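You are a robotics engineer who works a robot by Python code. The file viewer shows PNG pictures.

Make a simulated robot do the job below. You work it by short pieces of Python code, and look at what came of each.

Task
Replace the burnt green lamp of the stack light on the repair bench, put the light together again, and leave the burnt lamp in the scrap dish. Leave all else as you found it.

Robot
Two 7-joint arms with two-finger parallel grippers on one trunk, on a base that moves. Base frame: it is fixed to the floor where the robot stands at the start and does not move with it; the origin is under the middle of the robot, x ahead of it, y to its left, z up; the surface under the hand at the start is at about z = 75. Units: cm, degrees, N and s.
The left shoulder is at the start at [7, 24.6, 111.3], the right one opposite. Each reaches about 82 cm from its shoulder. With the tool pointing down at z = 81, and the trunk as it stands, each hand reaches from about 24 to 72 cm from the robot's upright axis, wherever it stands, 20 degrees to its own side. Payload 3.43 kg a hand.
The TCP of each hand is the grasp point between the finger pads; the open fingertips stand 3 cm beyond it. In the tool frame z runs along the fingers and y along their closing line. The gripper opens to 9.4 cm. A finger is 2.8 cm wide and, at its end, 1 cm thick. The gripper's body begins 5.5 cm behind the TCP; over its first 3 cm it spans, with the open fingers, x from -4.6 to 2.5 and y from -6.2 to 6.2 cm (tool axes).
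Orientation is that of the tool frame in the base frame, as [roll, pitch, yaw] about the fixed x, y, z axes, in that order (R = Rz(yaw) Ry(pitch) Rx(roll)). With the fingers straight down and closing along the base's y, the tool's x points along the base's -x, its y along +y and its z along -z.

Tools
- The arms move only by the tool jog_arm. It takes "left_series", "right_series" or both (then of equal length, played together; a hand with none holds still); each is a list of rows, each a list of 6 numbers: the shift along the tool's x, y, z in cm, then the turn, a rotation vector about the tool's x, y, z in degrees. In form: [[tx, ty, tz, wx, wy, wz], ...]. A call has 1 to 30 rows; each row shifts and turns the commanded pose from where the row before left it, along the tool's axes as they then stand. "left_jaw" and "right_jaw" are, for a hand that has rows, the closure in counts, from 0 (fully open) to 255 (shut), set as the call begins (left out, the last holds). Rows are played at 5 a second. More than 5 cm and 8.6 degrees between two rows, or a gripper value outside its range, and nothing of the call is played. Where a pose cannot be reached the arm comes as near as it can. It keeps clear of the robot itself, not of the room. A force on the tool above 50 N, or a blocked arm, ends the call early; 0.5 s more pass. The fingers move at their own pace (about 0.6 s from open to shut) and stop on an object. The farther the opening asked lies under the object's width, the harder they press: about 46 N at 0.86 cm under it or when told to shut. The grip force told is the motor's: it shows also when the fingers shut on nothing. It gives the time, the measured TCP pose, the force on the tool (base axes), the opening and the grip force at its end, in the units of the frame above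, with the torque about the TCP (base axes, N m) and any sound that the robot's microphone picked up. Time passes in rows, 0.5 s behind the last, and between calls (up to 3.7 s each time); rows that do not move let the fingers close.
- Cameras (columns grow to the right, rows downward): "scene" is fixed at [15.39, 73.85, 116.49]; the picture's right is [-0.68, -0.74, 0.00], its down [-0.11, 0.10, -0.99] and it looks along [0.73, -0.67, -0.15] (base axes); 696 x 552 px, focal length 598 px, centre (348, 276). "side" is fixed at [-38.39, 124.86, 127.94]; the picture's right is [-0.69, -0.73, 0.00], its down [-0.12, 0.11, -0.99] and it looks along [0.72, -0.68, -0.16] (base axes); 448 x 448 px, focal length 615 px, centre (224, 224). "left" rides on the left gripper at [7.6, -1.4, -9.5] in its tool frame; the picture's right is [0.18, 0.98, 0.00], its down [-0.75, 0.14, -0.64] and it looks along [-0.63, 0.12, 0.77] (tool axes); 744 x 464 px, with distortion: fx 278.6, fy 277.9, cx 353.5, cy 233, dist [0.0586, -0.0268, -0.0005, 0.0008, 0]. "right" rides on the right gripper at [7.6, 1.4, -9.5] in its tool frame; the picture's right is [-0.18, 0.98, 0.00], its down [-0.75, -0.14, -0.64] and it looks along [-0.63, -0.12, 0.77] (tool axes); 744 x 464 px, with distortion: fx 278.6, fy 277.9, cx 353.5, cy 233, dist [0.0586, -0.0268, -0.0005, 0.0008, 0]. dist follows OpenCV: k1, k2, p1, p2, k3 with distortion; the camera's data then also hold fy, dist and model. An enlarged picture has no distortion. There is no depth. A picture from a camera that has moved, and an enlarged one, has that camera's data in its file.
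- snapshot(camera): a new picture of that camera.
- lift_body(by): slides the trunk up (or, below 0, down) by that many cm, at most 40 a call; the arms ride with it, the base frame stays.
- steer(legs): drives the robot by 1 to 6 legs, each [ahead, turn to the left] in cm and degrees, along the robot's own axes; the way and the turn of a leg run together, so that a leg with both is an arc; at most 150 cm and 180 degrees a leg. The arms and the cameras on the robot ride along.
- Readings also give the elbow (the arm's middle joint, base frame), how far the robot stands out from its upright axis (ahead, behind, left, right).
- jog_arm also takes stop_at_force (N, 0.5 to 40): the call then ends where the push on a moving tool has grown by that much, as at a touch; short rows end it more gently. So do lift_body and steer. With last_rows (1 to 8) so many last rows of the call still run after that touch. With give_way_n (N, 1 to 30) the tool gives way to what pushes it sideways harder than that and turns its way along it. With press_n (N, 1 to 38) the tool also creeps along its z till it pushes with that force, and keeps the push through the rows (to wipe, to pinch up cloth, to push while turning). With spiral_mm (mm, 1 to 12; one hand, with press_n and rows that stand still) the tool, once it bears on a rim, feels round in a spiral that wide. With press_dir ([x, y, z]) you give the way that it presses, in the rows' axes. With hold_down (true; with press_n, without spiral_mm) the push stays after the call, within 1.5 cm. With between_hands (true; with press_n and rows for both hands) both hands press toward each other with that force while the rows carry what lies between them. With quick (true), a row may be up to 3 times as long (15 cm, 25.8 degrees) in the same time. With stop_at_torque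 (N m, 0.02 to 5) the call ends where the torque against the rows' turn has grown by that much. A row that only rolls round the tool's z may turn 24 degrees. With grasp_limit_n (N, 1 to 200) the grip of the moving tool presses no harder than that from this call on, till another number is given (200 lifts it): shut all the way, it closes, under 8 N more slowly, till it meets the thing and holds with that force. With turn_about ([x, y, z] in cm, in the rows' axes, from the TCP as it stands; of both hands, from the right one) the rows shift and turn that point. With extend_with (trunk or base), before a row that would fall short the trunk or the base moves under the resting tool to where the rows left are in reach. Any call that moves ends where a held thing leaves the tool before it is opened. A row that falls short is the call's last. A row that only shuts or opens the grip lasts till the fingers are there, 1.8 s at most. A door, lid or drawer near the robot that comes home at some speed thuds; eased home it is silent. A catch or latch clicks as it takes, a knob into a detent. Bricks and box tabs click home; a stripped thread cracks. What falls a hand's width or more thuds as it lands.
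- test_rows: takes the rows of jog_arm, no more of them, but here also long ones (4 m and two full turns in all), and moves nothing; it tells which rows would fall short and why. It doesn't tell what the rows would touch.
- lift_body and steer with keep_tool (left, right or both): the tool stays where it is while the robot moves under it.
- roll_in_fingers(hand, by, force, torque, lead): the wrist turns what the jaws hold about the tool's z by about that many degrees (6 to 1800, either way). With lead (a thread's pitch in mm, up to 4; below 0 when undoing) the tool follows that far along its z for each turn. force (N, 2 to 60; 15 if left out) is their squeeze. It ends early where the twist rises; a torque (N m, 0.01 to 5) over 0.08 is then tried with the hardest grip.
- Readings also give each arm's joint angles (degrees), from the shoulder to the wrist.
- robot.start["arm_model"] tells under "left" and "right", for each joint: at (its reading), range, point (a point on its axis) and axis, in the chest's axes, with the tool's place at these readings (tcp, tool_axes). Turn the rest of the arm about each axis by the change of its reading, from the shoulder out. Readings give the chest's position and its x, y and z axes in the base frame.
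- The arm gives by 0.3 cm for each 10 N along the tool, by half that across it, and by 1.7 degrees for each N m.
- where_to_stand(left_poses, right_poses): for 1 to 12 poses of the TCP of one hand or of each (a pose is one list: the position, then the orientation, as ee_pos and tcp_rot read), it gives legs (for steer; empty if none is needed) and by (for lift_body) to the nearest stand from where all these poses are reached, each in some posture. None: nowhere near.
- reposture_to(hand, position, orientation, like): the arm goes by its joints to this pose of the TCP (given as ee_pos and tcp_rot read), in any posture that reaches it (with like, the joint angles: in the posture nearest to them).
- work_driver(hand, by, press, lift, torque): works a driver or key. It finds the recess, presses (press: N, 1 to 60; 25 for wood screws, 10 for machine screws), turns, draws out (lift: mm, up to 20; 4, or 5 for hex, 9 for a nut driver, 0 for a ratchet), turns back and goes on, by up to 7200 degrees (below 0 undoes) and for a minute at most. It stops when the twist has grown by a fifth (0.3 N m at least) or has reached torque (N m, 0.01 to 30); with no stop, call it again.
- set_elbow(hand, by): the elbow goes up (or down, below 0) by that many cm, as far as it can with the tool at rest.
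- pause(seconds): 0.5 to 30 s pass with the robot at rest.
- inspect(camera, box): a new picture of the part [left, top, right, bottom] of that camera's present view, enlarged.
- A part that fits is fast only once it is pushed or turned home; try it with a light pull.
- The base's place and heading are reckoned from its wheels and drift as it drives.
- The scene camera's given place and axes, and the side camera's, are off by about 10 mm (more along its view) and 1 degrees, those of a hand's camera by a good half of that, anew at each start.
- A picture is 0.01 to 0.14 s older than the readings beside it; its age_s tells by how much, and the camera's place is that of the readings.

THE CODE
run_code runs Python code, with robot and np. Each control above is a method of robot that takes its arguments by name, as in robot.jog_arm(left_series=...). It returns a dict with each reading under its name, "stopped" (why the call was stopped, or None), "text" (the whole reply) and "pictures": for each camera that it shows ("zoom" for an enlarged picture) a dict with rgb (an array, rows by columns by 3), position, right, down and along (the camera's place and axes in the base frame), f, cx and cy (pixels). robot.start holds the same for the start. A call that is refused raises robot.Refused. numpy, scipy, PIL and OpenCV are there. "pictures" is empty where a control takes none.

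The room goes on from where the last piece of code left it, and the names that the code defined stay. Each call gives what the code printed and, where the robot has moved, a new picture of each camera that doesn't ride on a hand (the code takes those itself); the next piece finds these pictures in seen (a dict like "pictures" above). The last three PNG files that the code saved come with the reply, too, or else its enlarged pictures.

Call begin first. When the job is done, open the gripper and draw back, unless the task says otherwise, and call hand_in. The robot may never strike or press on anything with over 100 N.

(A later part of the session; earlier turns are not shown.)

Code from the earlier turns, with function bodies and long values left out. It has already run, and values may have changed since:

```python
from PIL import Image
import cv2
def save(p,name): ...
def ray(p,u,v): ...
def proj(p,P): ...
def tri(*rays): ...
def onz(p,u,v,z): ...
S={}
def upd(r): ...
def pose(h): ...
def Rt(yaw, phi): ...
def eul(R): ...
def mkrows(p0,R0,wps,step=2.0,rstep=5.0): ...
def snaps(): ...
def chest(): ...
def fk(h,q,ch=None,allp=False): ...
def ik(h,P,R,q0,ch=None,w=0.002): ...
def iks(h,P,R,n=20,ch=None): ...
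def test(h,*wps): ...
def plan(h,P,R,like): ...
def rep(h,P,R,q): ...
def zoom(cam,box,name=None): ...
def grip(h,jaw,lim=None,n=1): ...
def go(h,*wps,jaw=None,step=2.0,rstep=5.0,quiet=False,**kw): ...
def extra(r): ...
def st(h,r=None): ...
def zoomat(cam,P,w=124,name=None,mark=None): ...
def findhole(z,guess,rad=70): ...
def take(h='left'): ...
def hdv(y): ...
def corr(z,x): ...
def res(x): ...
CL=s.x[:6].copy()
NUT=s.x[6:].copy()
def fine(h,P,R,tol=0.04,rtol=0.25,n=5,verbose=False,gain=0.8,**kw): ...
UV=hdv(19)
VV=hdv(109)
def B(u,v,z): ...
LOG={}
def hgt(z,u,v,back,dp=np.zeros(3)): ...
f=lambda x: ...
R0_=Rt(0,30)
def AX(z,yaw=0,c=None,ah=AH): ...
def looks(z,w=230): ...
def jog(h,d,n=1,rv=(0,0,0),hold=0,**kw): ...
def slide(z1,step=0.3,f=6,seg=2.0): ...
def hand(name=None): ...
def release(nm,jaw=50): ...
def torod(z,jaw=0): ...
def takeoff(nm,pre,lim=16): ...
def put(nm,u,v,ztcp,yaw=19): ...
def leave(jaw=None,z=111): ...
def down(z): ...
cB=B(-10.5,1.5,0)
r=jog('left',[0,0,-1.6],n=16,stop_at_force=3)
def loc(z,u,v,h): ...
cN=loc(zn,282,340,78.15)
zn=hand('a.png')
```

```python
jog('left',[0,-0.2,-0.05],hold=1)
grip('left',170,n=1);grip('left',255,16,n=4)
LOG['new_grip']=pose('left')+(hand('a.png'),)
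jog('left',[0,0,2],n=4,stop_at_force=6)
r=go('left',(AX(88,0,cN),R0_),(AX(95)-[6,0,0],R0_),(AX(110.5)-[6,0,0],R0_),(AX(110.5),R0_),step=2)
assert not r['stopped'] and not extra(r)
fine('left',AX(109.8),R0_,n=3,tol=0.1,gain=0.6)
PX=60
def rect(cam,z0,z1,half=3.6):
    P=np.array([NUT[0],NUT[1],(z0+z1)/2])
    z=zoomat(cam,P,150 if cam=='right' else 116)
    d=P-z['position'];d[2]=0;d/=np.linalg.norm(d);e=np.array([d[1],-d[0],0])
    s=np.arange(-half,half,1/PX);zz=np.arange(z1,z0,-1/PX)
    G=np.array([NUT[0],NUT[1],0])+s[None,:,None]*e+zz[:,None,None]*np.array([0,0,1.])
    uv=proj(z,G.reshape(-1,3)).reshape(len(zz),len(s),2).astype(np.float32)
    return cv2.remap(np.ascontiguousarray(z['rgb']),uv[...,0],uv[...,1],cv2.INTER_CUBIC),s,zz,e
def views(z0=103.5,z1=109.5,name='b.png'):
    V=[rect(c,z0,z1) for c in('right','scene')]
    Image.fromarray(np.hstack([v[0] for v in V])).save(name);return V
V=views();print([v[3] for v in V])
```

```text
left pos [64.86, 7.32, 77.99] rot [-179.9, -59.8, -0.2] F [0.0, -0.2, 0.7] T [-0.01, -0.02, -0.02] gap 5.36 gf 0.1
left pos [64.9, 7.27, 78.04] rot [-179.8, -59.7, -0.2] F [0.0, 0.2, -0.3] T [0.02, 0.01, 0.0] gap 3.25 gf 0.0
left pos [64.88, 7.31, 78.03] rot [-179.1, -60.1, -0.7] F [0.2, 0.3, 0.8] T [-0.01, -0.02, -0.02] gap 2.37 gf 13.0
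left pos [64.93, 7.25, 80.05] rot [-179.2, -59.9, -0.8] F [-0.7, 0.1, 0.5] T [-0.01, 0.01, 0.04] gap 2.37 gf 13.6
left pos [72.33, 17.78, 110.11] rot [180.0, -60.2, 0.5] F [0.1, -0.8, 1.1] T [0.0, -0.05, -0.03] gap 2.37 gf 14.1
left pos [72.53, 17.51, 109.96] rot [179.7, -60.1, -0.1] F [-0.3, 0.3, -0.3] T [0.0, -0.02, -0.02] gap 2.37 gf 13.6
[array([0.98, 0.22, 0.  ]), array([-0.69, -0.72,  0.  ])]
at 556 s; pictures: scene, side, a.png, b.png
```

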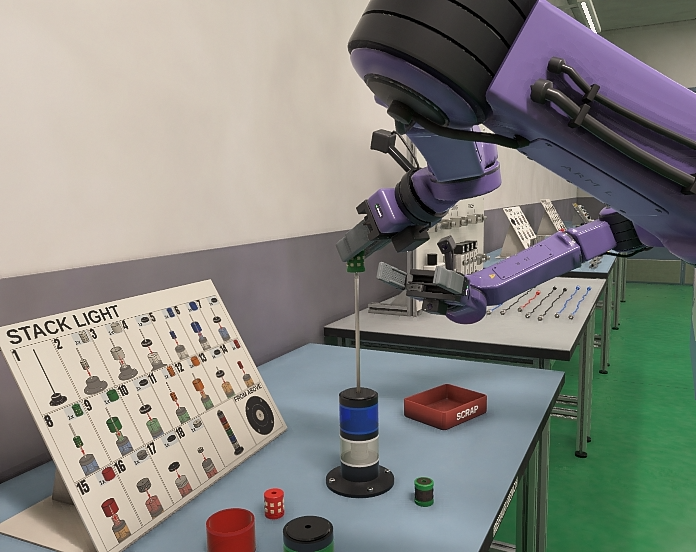

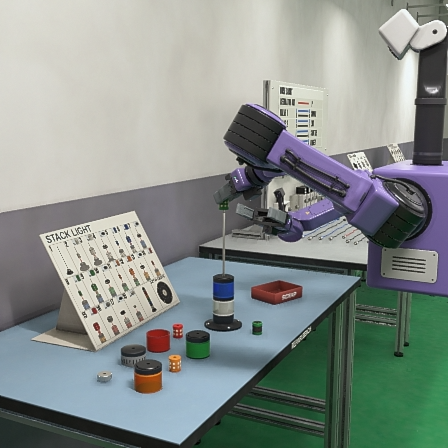

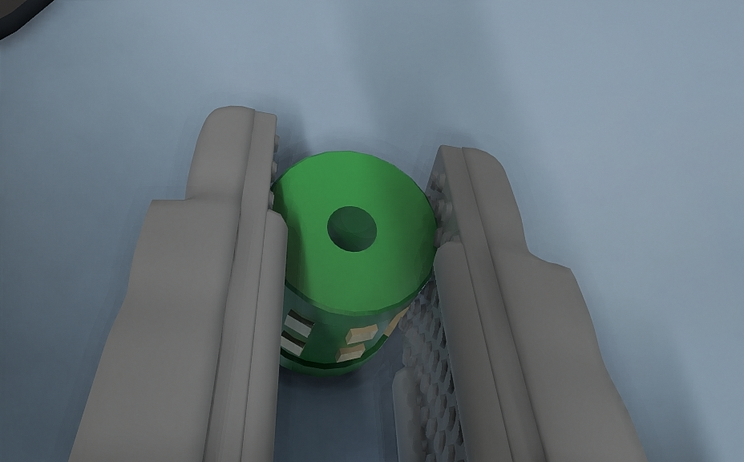

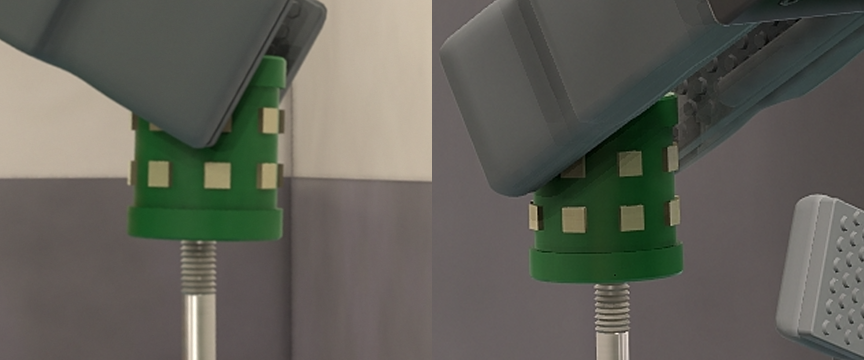

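```python
hand('a.png');V=views(103.5,110.5);st('left')
```

```text
left pos [72.53, 17.51, 109.96] rot [179.7, -60.1, -0.1] F [-0.3, 0.3, -0.3] T [0.0, -0.02, -0.02] gap 2.37 gf 13.6
at 556 s; pictures: a.png, b.png
```

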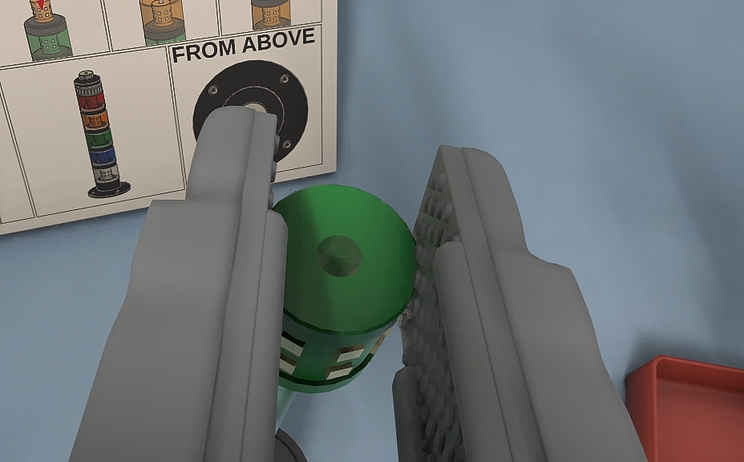

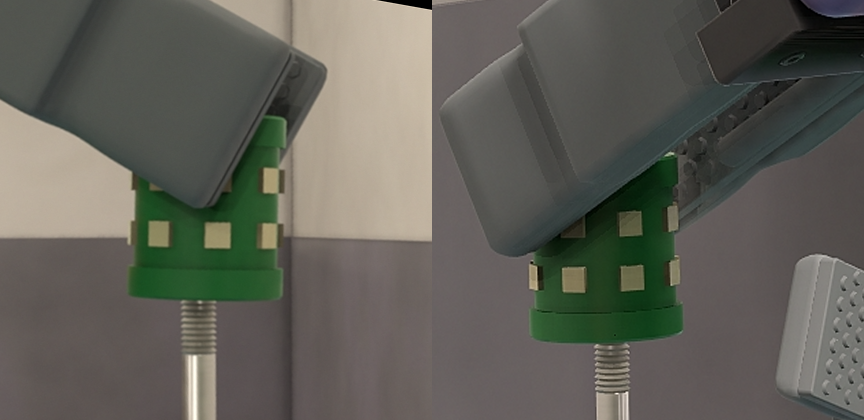

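```python
jog('left',[-0.09,-0.03,0],hold=1)
r=jog('left',[0,0,-1.2],n=8,stop_at_force=4)
hand('a.png');V=views(102,109)
```

```text
left pos [72.44, 17.38, 110.07] rot [179.9, -60.2, -0.1] F [-0.7, -0.2, -0.3] T [0.04, 0.01, -0.01] gap 2.37 gf 14.1
left pos [72.4, 17.27, 108.87] rot [180.0, -60.2, 0.0] F [0.3, -0.1, -0.7] T [0.06, -0.01, 0.0] gap 2.37 gf 14.4
at 559 s; pictures: scene, side, a.png, b.png
```

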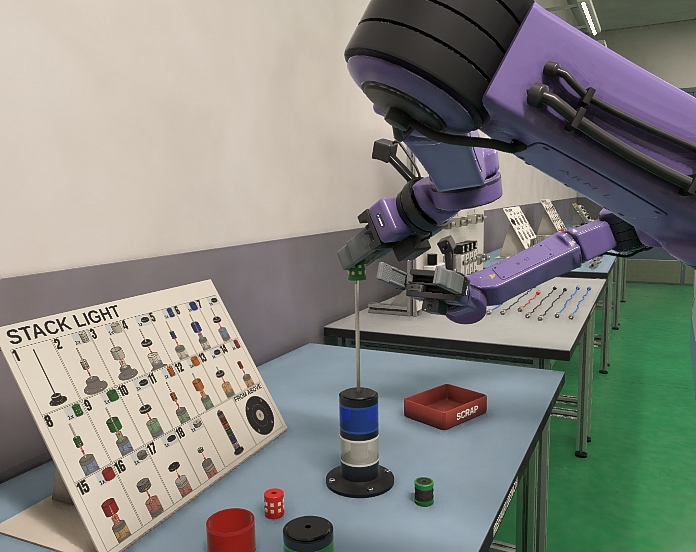

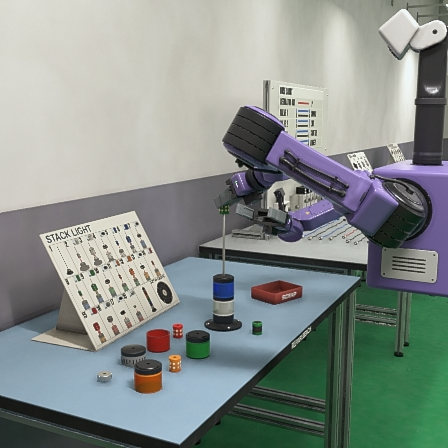

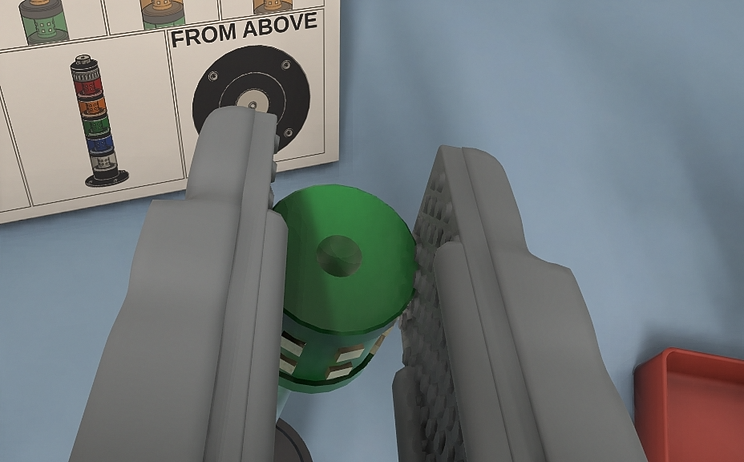

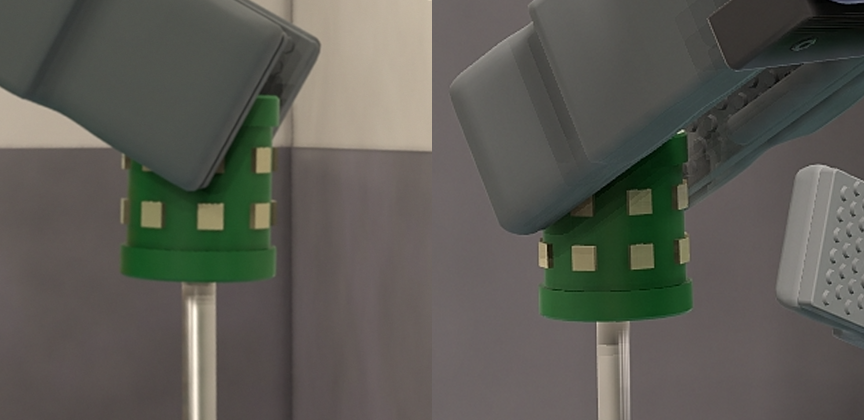

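```python
jog('left',[0,0.05,0])
slide(93.6,step=0.4,seg=3,f=5)
hand('a.png')
if S['left_ee_pos'][2]<94.2:
    r=jog('left',[0,0,-1.8],n=15,stop_at_force=4)
hand('b.png');zs=zoomat('scene',[NUT[0],NUT[1],90],116,'c.png')
```

```text
left pos [72.35, 17.32, 108.92] rot [180.0, -60.2, -0.1] F [0.6, -0.3, -0.6] T [0.01, -0.03, -0.01] gap 2.37 gf 14.4
left pos [72.41, 17.46, 105.79] rot [179.9, -60.2, -0.1] F [-0.3, -0.3, -0.5] T [-0.02, -0.03, -0.04] gap 2.37 gf 14.6
left pos [72.37, 17.54, 102.81] rot [180.0, -60.1, 0.0] F [0.4, -0.2, 0.1] T [-0.03, 0.0, -0.04] gap 2.37 gf 14.1
left pos [72.38, 17.47, 99.83] rot [179.9, -60.1, -0.1] F [-0.5, -1.0, -0.4] T [-0.01, -0.02, -0.02] gap 2.37 gf 14.1
left pos [72.29, 17.46, 96.71] rot [179.9, -60.1, -0.1] F [0.2, -0.2, -1.2] T [-0.02, -0.03, -0.01] gap 2.37 gf 14.3
left pos [72.33, 17.47, 93.62] rot [179.8, -60.1, 0.0] F [-0.1, -0.4, -0.9] T [-0.01, -0.02, -0.05] gap 2.37 gf 14.2
  >> stopped in row 13 (left hand): the force on the tool changed by as much as was asked; the commanded pose now lies on the row's line, as far along as the tool got
left pos [72.41, 17.48, 92.59] rot [179.8, -60.1, -0.1] F [0.0, -0.8, 1.3] T [-0.01, -0.02, -0.02] gap 2.37 gf 14.4
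at 573 s; pictures: scene, side, a.png, b.png, c.png
```

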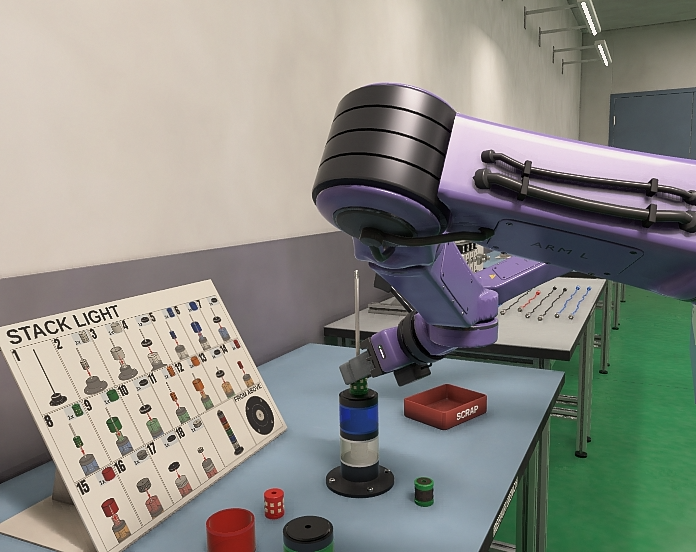

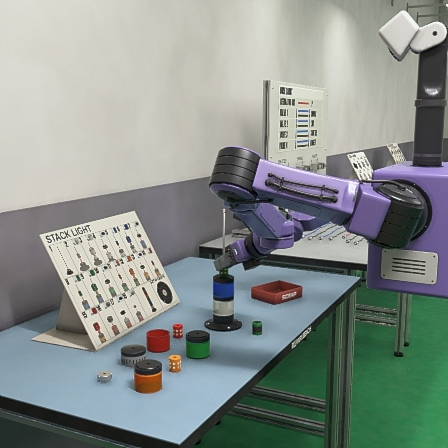

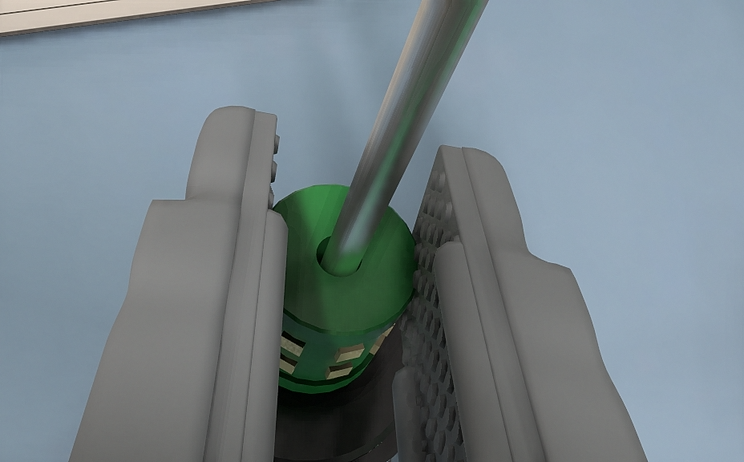

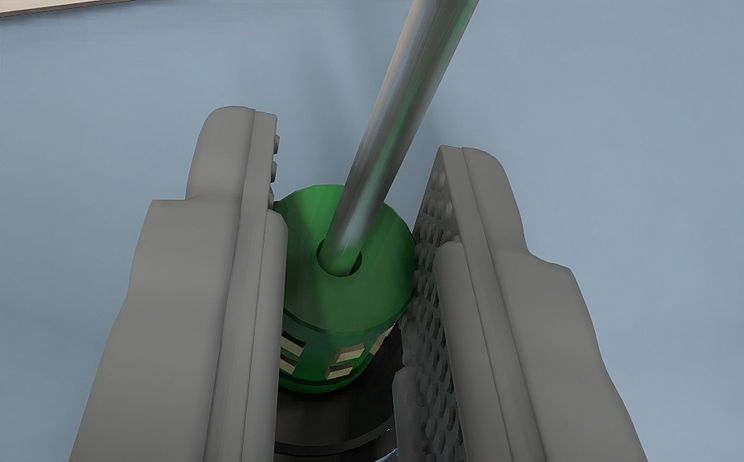

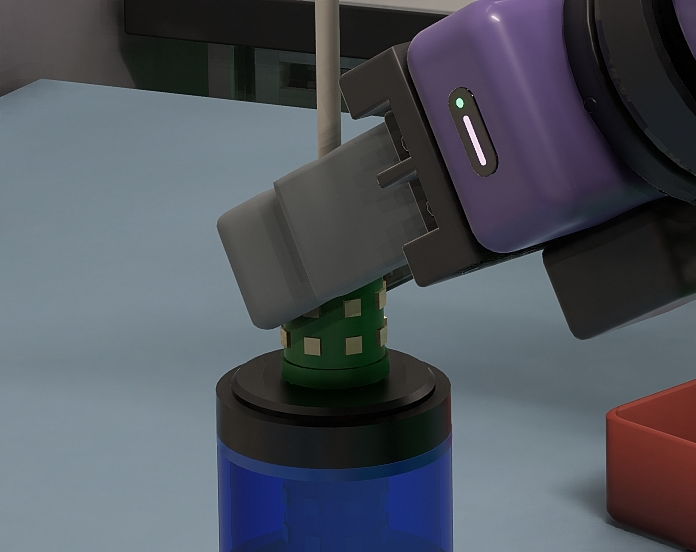

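```python
grip('left',110,n=2)
def uprod():
    p,R=pose('left')
    r=jog('left',[0,0,111-p[2]],n=max(2,int((111-p[2])/1.0)),stop_at_force=6);assert not r['stopped']
uprod()
zs=zoomat('scene',[NUT[0],NUT[1],90],116,'c.png')
def fetch(nm,jaw):
    P,R=LOG[nm+'_put'][:2];P=(P+LOG[nm+'_rel'][0])/2
    R=Rt(19,30);u=(P-NUT)@UV;v=(P-NUT)@VV
    r=go('left',(B(2,14,111.5),R0_),(B(max(1,u),max(v,14),92),R),(P+[0,0,6],R),step=2.5,jaw=jaw)
    assert not r['stopped'] and not extra(r)
    fine('left',P+[0,0,5.5],R,n=2,tol=0.15,gain=0.6)
    r=go('left',(P,R),step=0.5,stop_at_force=4)
    assert not r['stopped'] and not extra(r)
    z=hand();Image.fromarray(z['rgb']).save('a.png');save(LOG[nm+'_hand'],'b.png');print(P)
    return z
z=fetch('grn',30)
```

```text
left pos [72.42, 17.47, 92.57] rot [179.8, -60.1, -0.1] F [-0.4, -0.6, -0.3] T [-0.01, 0.05, -0.01] gap 5.33 gf 0.0
left pos [72.48, 17.39, 110.98] rot [179.8, -60.1, -0.1] F [0.3, 0.5, 0.3] T [-0.02, 0.0, 0.01] gap 5.33 gf 0.1
left pos [61.7, 35.93, 85.6] rot [-179.9, -60.0, 19.2] F [0.5, -0.8, -0.2] T [-0.01, 0.03, 0.03] gap 8.25 gf 0.1
left pos [61.84, 35.56, 85.1] rot [-179.8, -60.0, 19.1] F [0.0, 0.5, 0.0] T [0.01, -0.02, -0.01] gap 8.25 gf 0.0
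left pos [61.82, 35.5, 79.73] rot [-179.8, -59.9, 18.6] F [-0.5, -0.1, -0.3] T [0.01, 0.0, -0.01] gap 8.25 gf 0.0
[61.92 35.58 79.59]
at 590 s; pictures: scene, side, c.png, a.png, b.png
```

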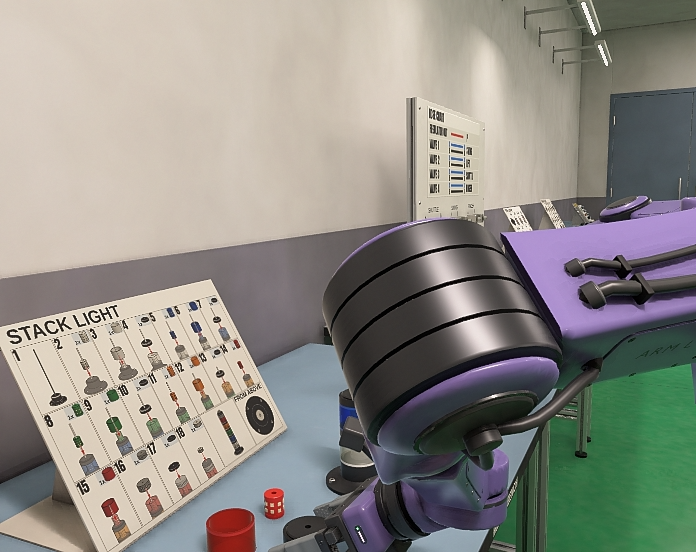

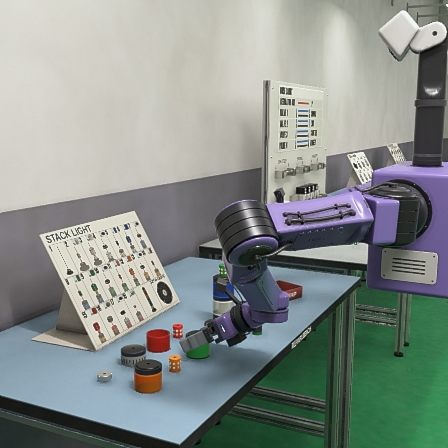

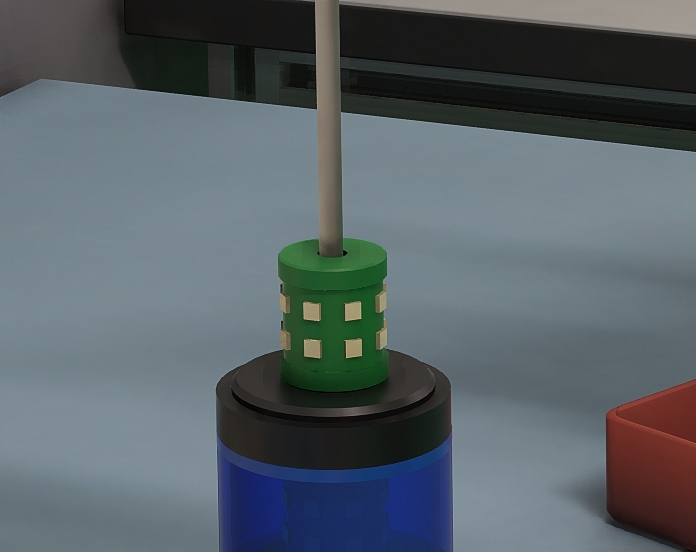

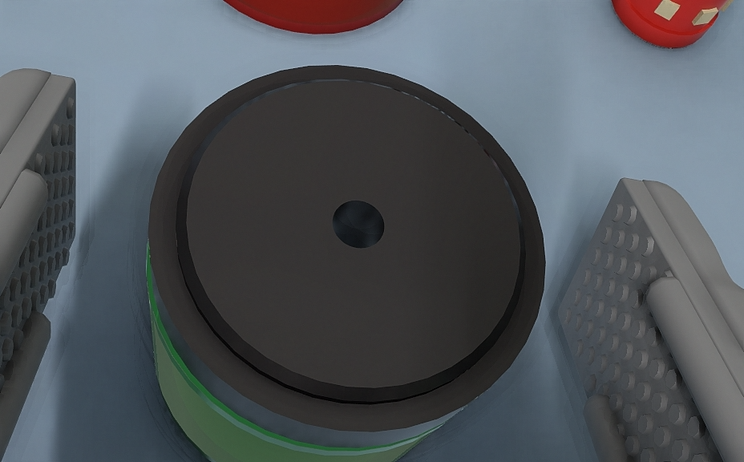

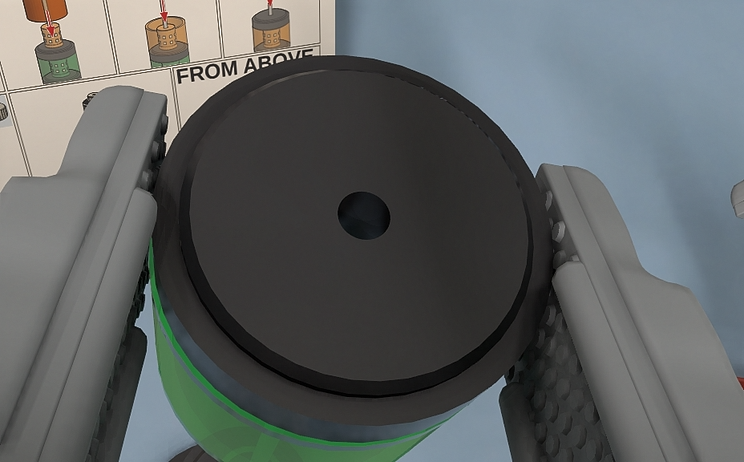

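```python
def pick(nm,pre,lim,ztop):
    grip('left',pre,n=1);grip('left',255,lim,n=5)
    z0=hand()
    jog('left',[0,0,2],n=8,stop_at_force=6)
    z1=hand()
    Image.fromarray(np.hstack([z0['rgb'][:,100:620],z1['rgb'][:,100:620]])).save('a.png')
    LOG[nm+'_regrip']=z1
jog('left',[0,0,-0.12])
pick('grn',90,22,112.5)
leave(z=113)
hand('c.png');V=views(103.5,111)
```

```text
left pos [61.82, 35.43, 79.73] rot [-179.8, -59.9, 18.6] F [0.2, 0.9, 0.6] T [0.0, 0.01, 0.02] gap 8.25 gf 0.0
left pos [62.06, 35.51, 79.72] rot [-179.8, -59.9, 18.6] F [0.2, 0.3, -0.2] T [-0.01, -0.01, 0.0] gap 6.04 gf 0.0
left pos [62.07, 35.5, 79.72] rot [-179.7, -59.9, 18.5] F [-1.7, -0.6, 0.1] T [0.01, -0.04, 0.03] gap 5.58 gf 21.8
left pos [61.85, 35.46, 81.68] rot [-179.7, -59.9, 18.6] F [-0.3, 0.4, -0.8] T [0.01, 0.0, 0.0] gap 5.58 gf 22.1
left pos [72.46, 17.67, 113.15] rot [179.4, -59.7, 0.4] F [-0.2, -0.4, -1.1] T [-0.01, -0.01, 0.01] gap 5.58 gf 21.9
at 601 s; pictures: scene, side, a.png, c.png, b.png
```

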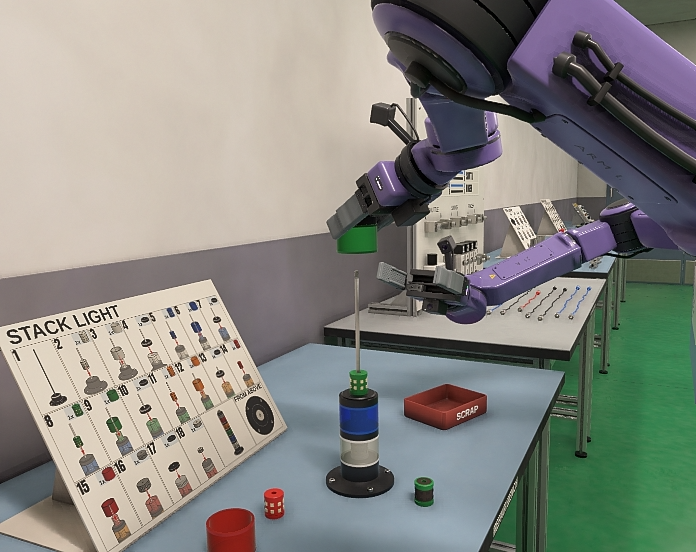

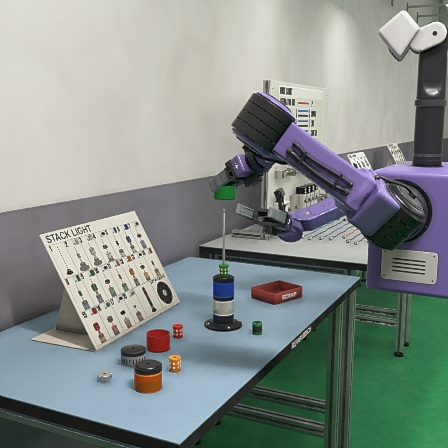

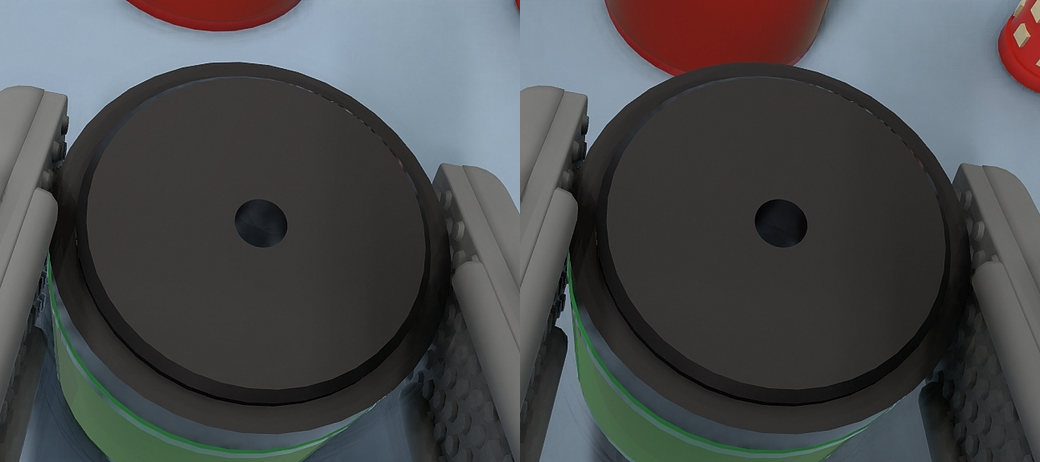

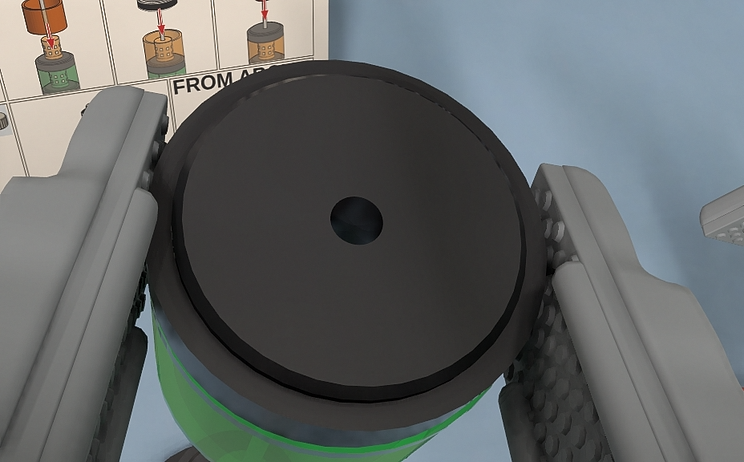

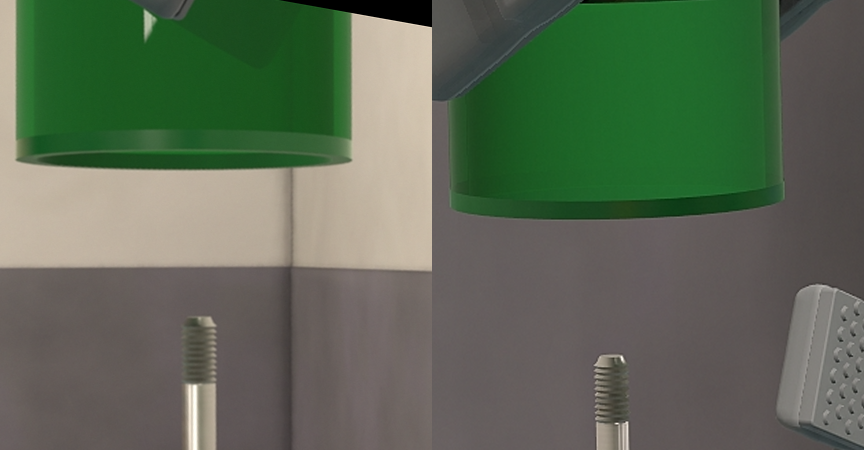

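```python
def edges(v,row,c,half,win=22,rows=5):
    im=v[0].astype(float);band=im[max(0,row-rows):row+rows+1].mean(0)
    from scipy.ndimage import gaussian_filter1d
    g=np.linalg.norm(gaussian_filter1d(band,1.0,axis=0,order=1),axis=1)
    out=[]
    for x in (c-half*PX,c+half*PX):
        a=int(max(1,x-win));b=int(min(len(g)-1,x+win));i=a+np.argmax(g[a:b])
        den=g[i-1]-2*g[i]+g[i+1];out.append(i+(0.5*(g[i-1]-g[i+1])/den if den else 0))
    return out
jog('left',[0.22,0,0],hold=1)
r=jog('left',[0,0,-5.4],n=14,stop_at_force=3)
hand('c.png');V=views(99,108)
```

```text
left pos [72.77, 17.68, 113.07] rot [179.4, -59.7, 0.4] F [-0.3, -0.3, 0.4] T [0.05, 0.04, 0.04] gap 5.58 gf 21.7
left pos [72.74, 17.7, 107.72] rot [179.4, -59.7, 0.3] F [0.4, 0.0, -0.8] T [0.04, -0.02, -0.01] gap 5.58 gf 21.8
at 605 s; pictures: scene, side, c.png, b.png
```

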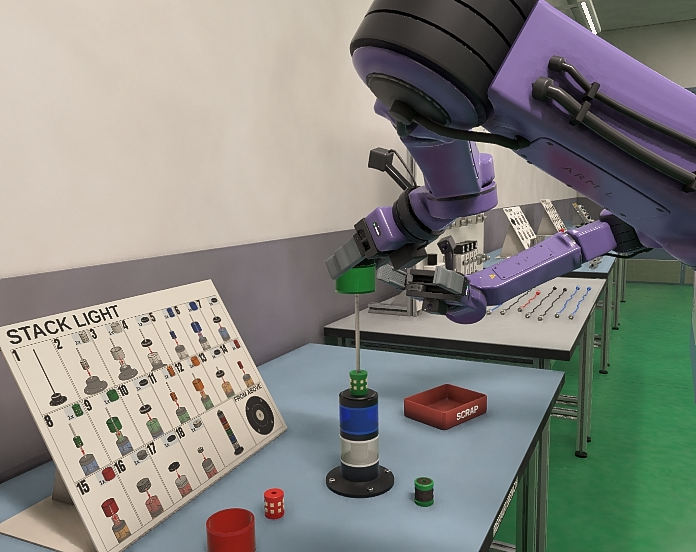

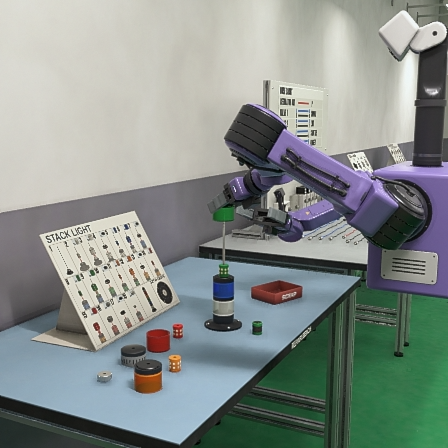

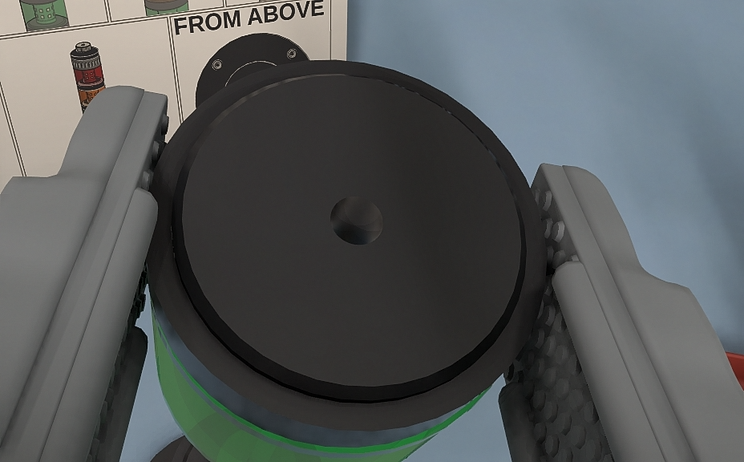

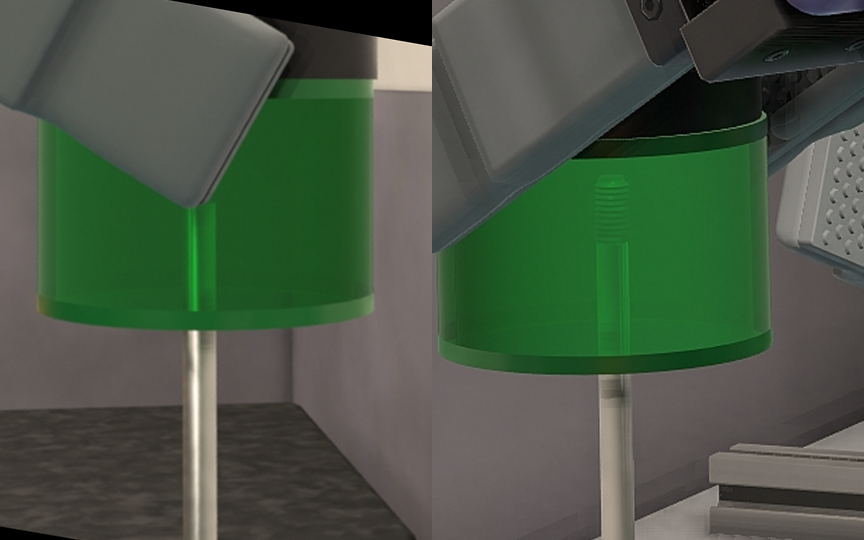

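```python
jog('left',[-0.1,-0.2,0],hold=1)
hand('c.png');V=views(100.5,108)
def meas(V,rows_part,rows_rod,R=2.79):
    off=[]
    for v,rp,rr_ in zip(V,rows_part,rows_rod):
        c0=199 if v is V[0] else 182
        a=edges(v,rr_,c0,0.29,win=10);c=np.mean(a);b=edges(v,rp,c,R,win=25)
        lean=0.0 if v is V[0] else 0.022*(rp-rr_)
        off.append((np.mean(b)-c-lean)/PX);print('  rod',np.round(a,1),'part',np.round(b,1),'w',round((b[1]-b[0])/PX,2))
    xy=np.linalg.solve(np.array([v[3][:2] for v in V]),off);print('  offset xy',xy);return xy
meas(V,(270,320),(360,410))
```

```text
left pos [72.59, 17.63, 107.83] rot [179.4, -59.7, 0.3] F [-0.4, 0.1, 0.3] T [-0.02, 0.01, 0.0] gap 5.58 gf 21.8
  rod [185.8 215.6] part [ 25.9 363.4] w 5.62
  rod [166.9 199.6] part [ 14.8 345.3] w 5.51
  offset xy [-0.14  0.16]
at 606 s; pictures: scene, side, c.png, b.png
```

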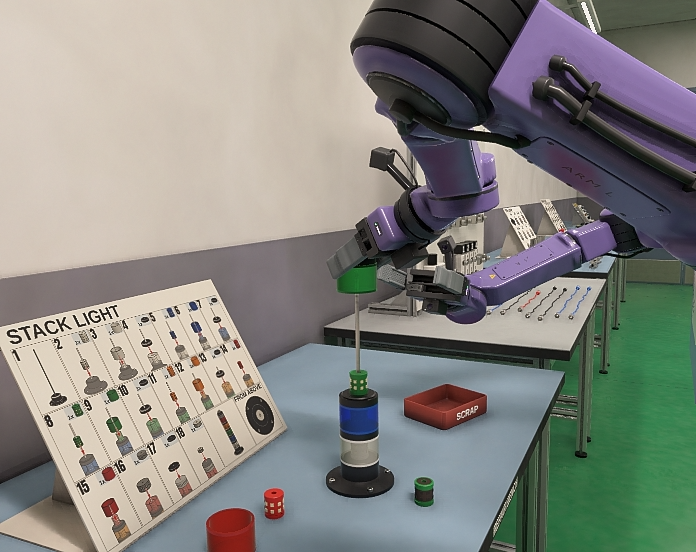

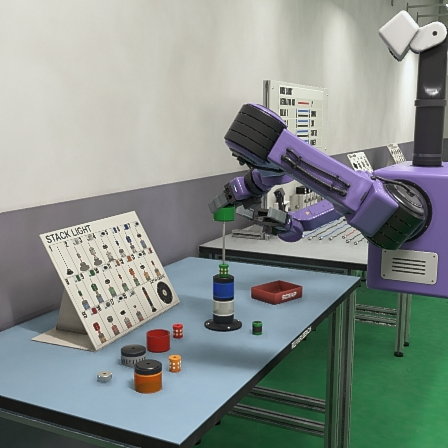

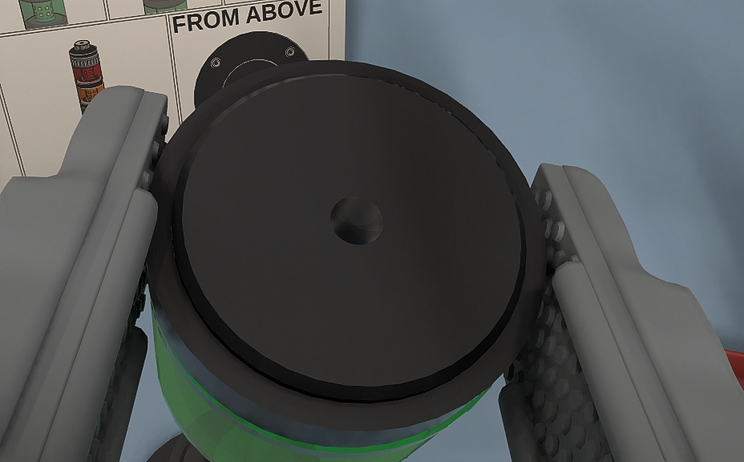

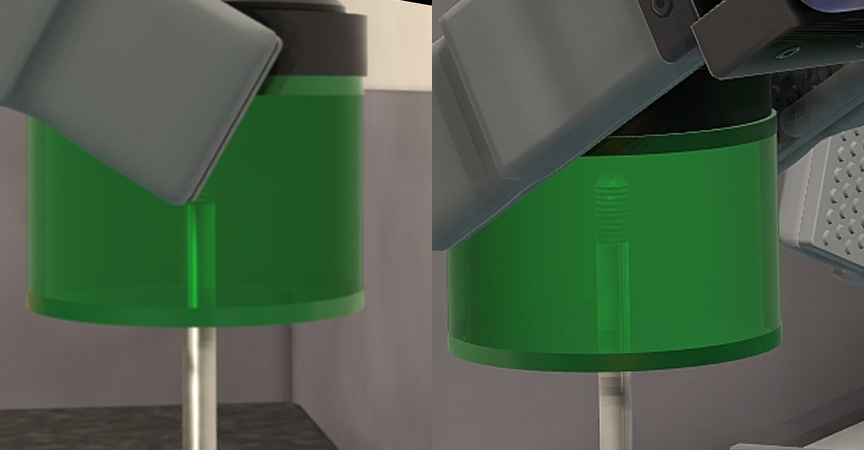

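```python
jog('left',[0.02,-0.1,0],hold=1)
jog('left',[0,0,-0.6],n=6,stop_at_force=3)
V=views(100.5,108,'a.png')
jog('left',[0,0,-0.6],n=6,stop_at_force=3)
hand('c.png');V=views(100.5,108)
```

```text
left pos [72.61, 17.33, 107.82] rot [179.4, -59.7, 0.4] F [0.3, -0.2, 0.2] T [0.02, 0.0, 0.04] gap 5.58 gf 21.5
left pos [72.68, 17.36, 107.16] rot [179.4, -59.7, 0.4] F [0.2, -0.3, 0.0] T [-0.02, 0.01, -0.01] gap 5.58 gf 21.9
left pos [72.81, 17.42, 106.55] rot [179.4, -59.7, 0.4] F [0.0, 0.2, -0.5] T [-0.03, -0.03, -0.02] gap 5.58 gf 21.4
at 609 s; pictures: scene, side, a.png, c.png, b.png
```

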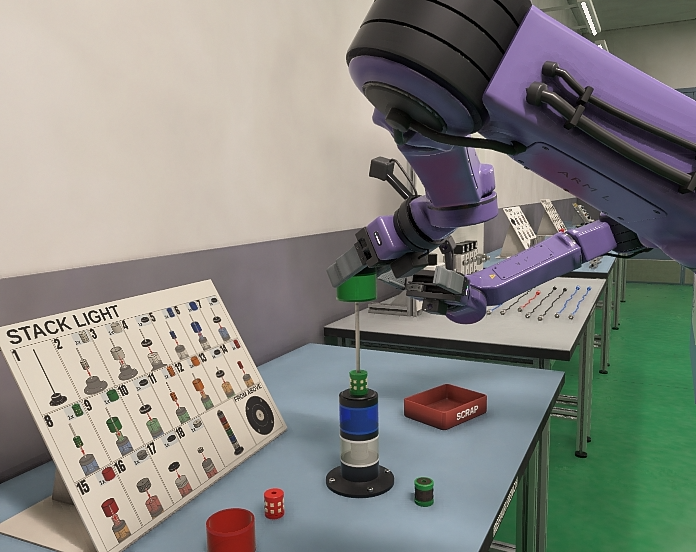

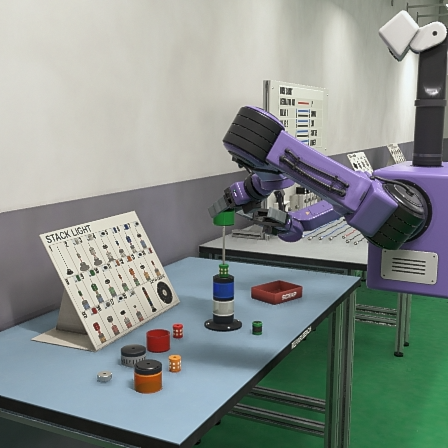

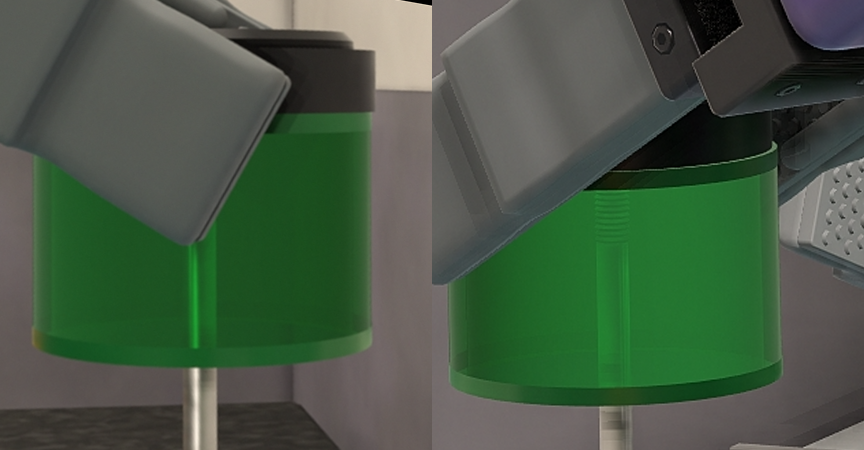

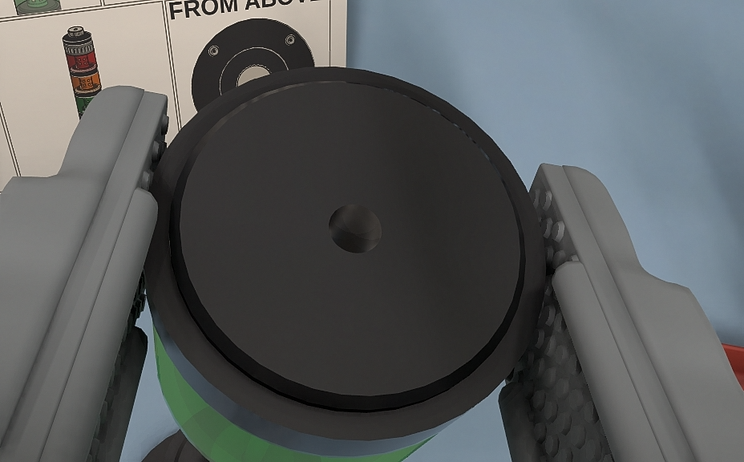

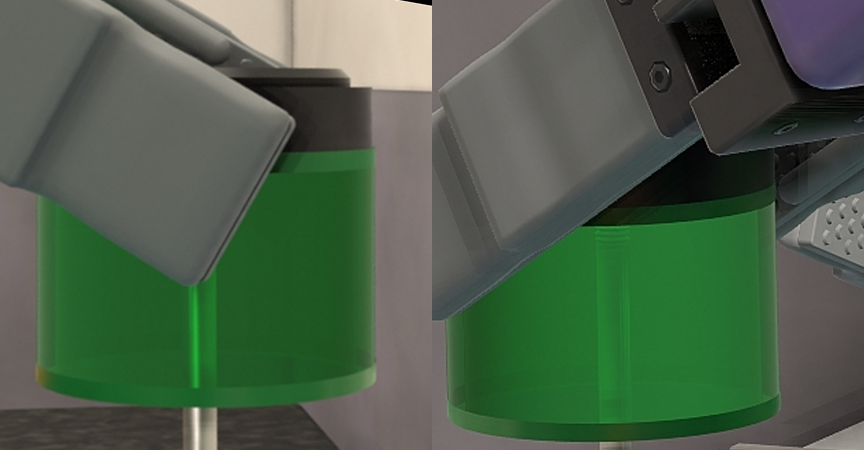

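```python
jog('left',[-0.08,0,0])
r=jog('left',[0,0,-1.6],n=8,stop_at_force=3)
hand('a.png')
slide(93.7,step=0.4,seg=3,f=4)
hand('c.png');zs=zoomat('scene',[NUT[0],NUT[1],89],116,'b.png')
```

```text
left pos [72.77, 17.41, 106.51] rot [179.4, -59.7, 0.3] F [0.4, -0.3, -0.7] T [-0.03, 0.0, 0.03] gap 5.58 gf 21.7
left pos [72.63, 17.37, 104.84] rot [179.4, -59.7, 0.4] F [0.0, -0.4, -0.5] T [-0.04, 0.02, 0.0] gap 5.58 gf 22.2
left pos [72.67, 17.5, 101.91] rot [179.4, -59.7, 0.3] F [-0.1, 0.2, -0.5] T [0.01, 0.0, 0.02] gap 5.58 gf 22.3
left pos [72.74, 17.45, 98.97] rot [179.5, -59.7, 0.3] F [-0.3, 0.8, -0.6] T [-0.04, 0.0, 0.01] gap 5.58 gf 22.2
left pos [72.72, 17.39, 95.95] rot [179.4, -59.7, 0.4] F [-1.0, -0.4, -0.7] T [0.01, 0.02, -0.01] gap 5.58 gf 22.0
left pos [72.76, 17.34, 93.73] rot [179.4, -59.7, 0.4] F [-1.8, 2.8, 0.3] T [0.01, 0.05, 0.04] gap 5.58 gf 22.4
at 620 s; pictures: scene, side, a.png, c.png, b.png
```

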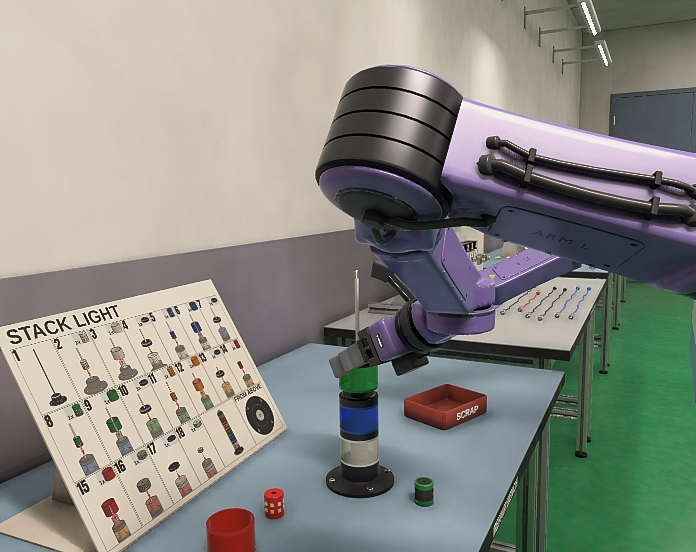

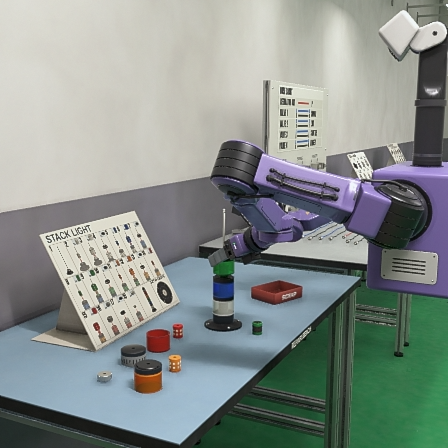

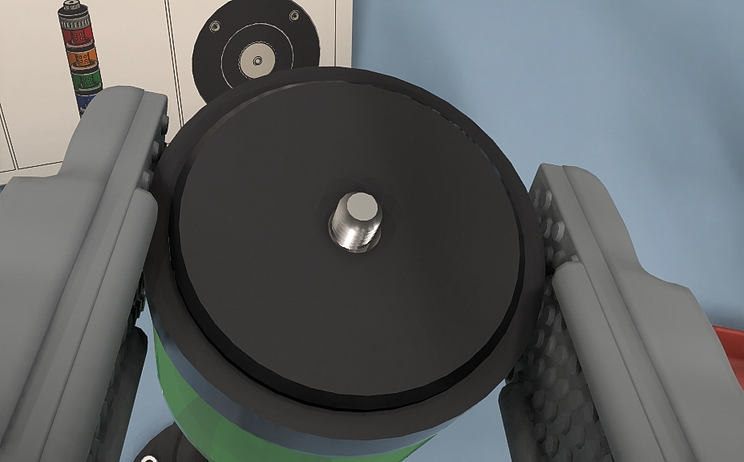

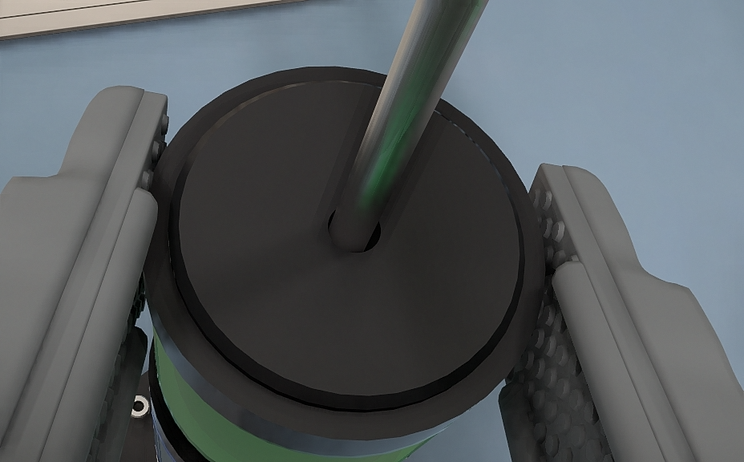

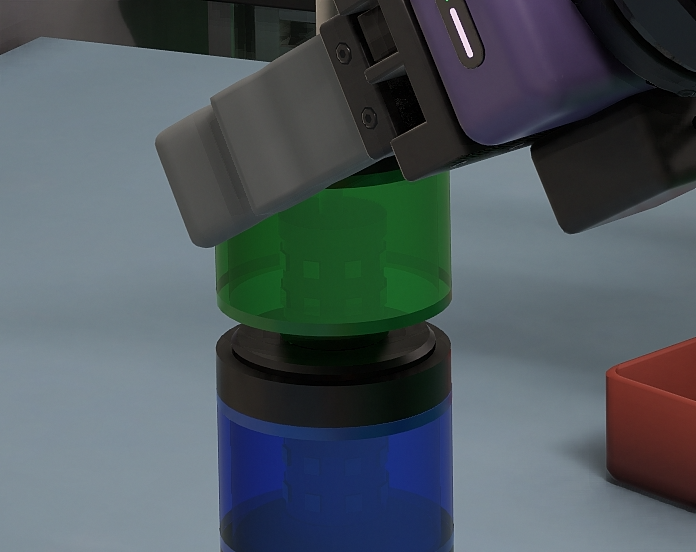

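```python
jog('left',[-0.15,0.15,0],hold=2)
r=jog('left',[0,0,-1.5],n=15,stop_at_force=5)
hand('c.png');zs=zoomat('scene',[NUT[0],NUT[1],89],116,'b.png')
```

```text
left pos [72.72, 17.37, 93.73] rot [179.4, -59.7, 0.3] F [-0.4, 0.3, -0.4] T [0.0, 0.03, 0.0] gap 5.58 gf 22.3
  >> stopped in row 14 (left hand): the force on the tool changed by as much as was asked; the commanded pose now lies on the row's line, as far along as the tool got
left pos [72.56, 17.66, 92.62] rot [179.7, -60.0, 0.1] F [0.8, -0.2, 0.3] T [0.0, -0.01, -0.02] gap 5.58 gf 21.9
at 624 s; pictures: scene, side, c.png, b.png
```

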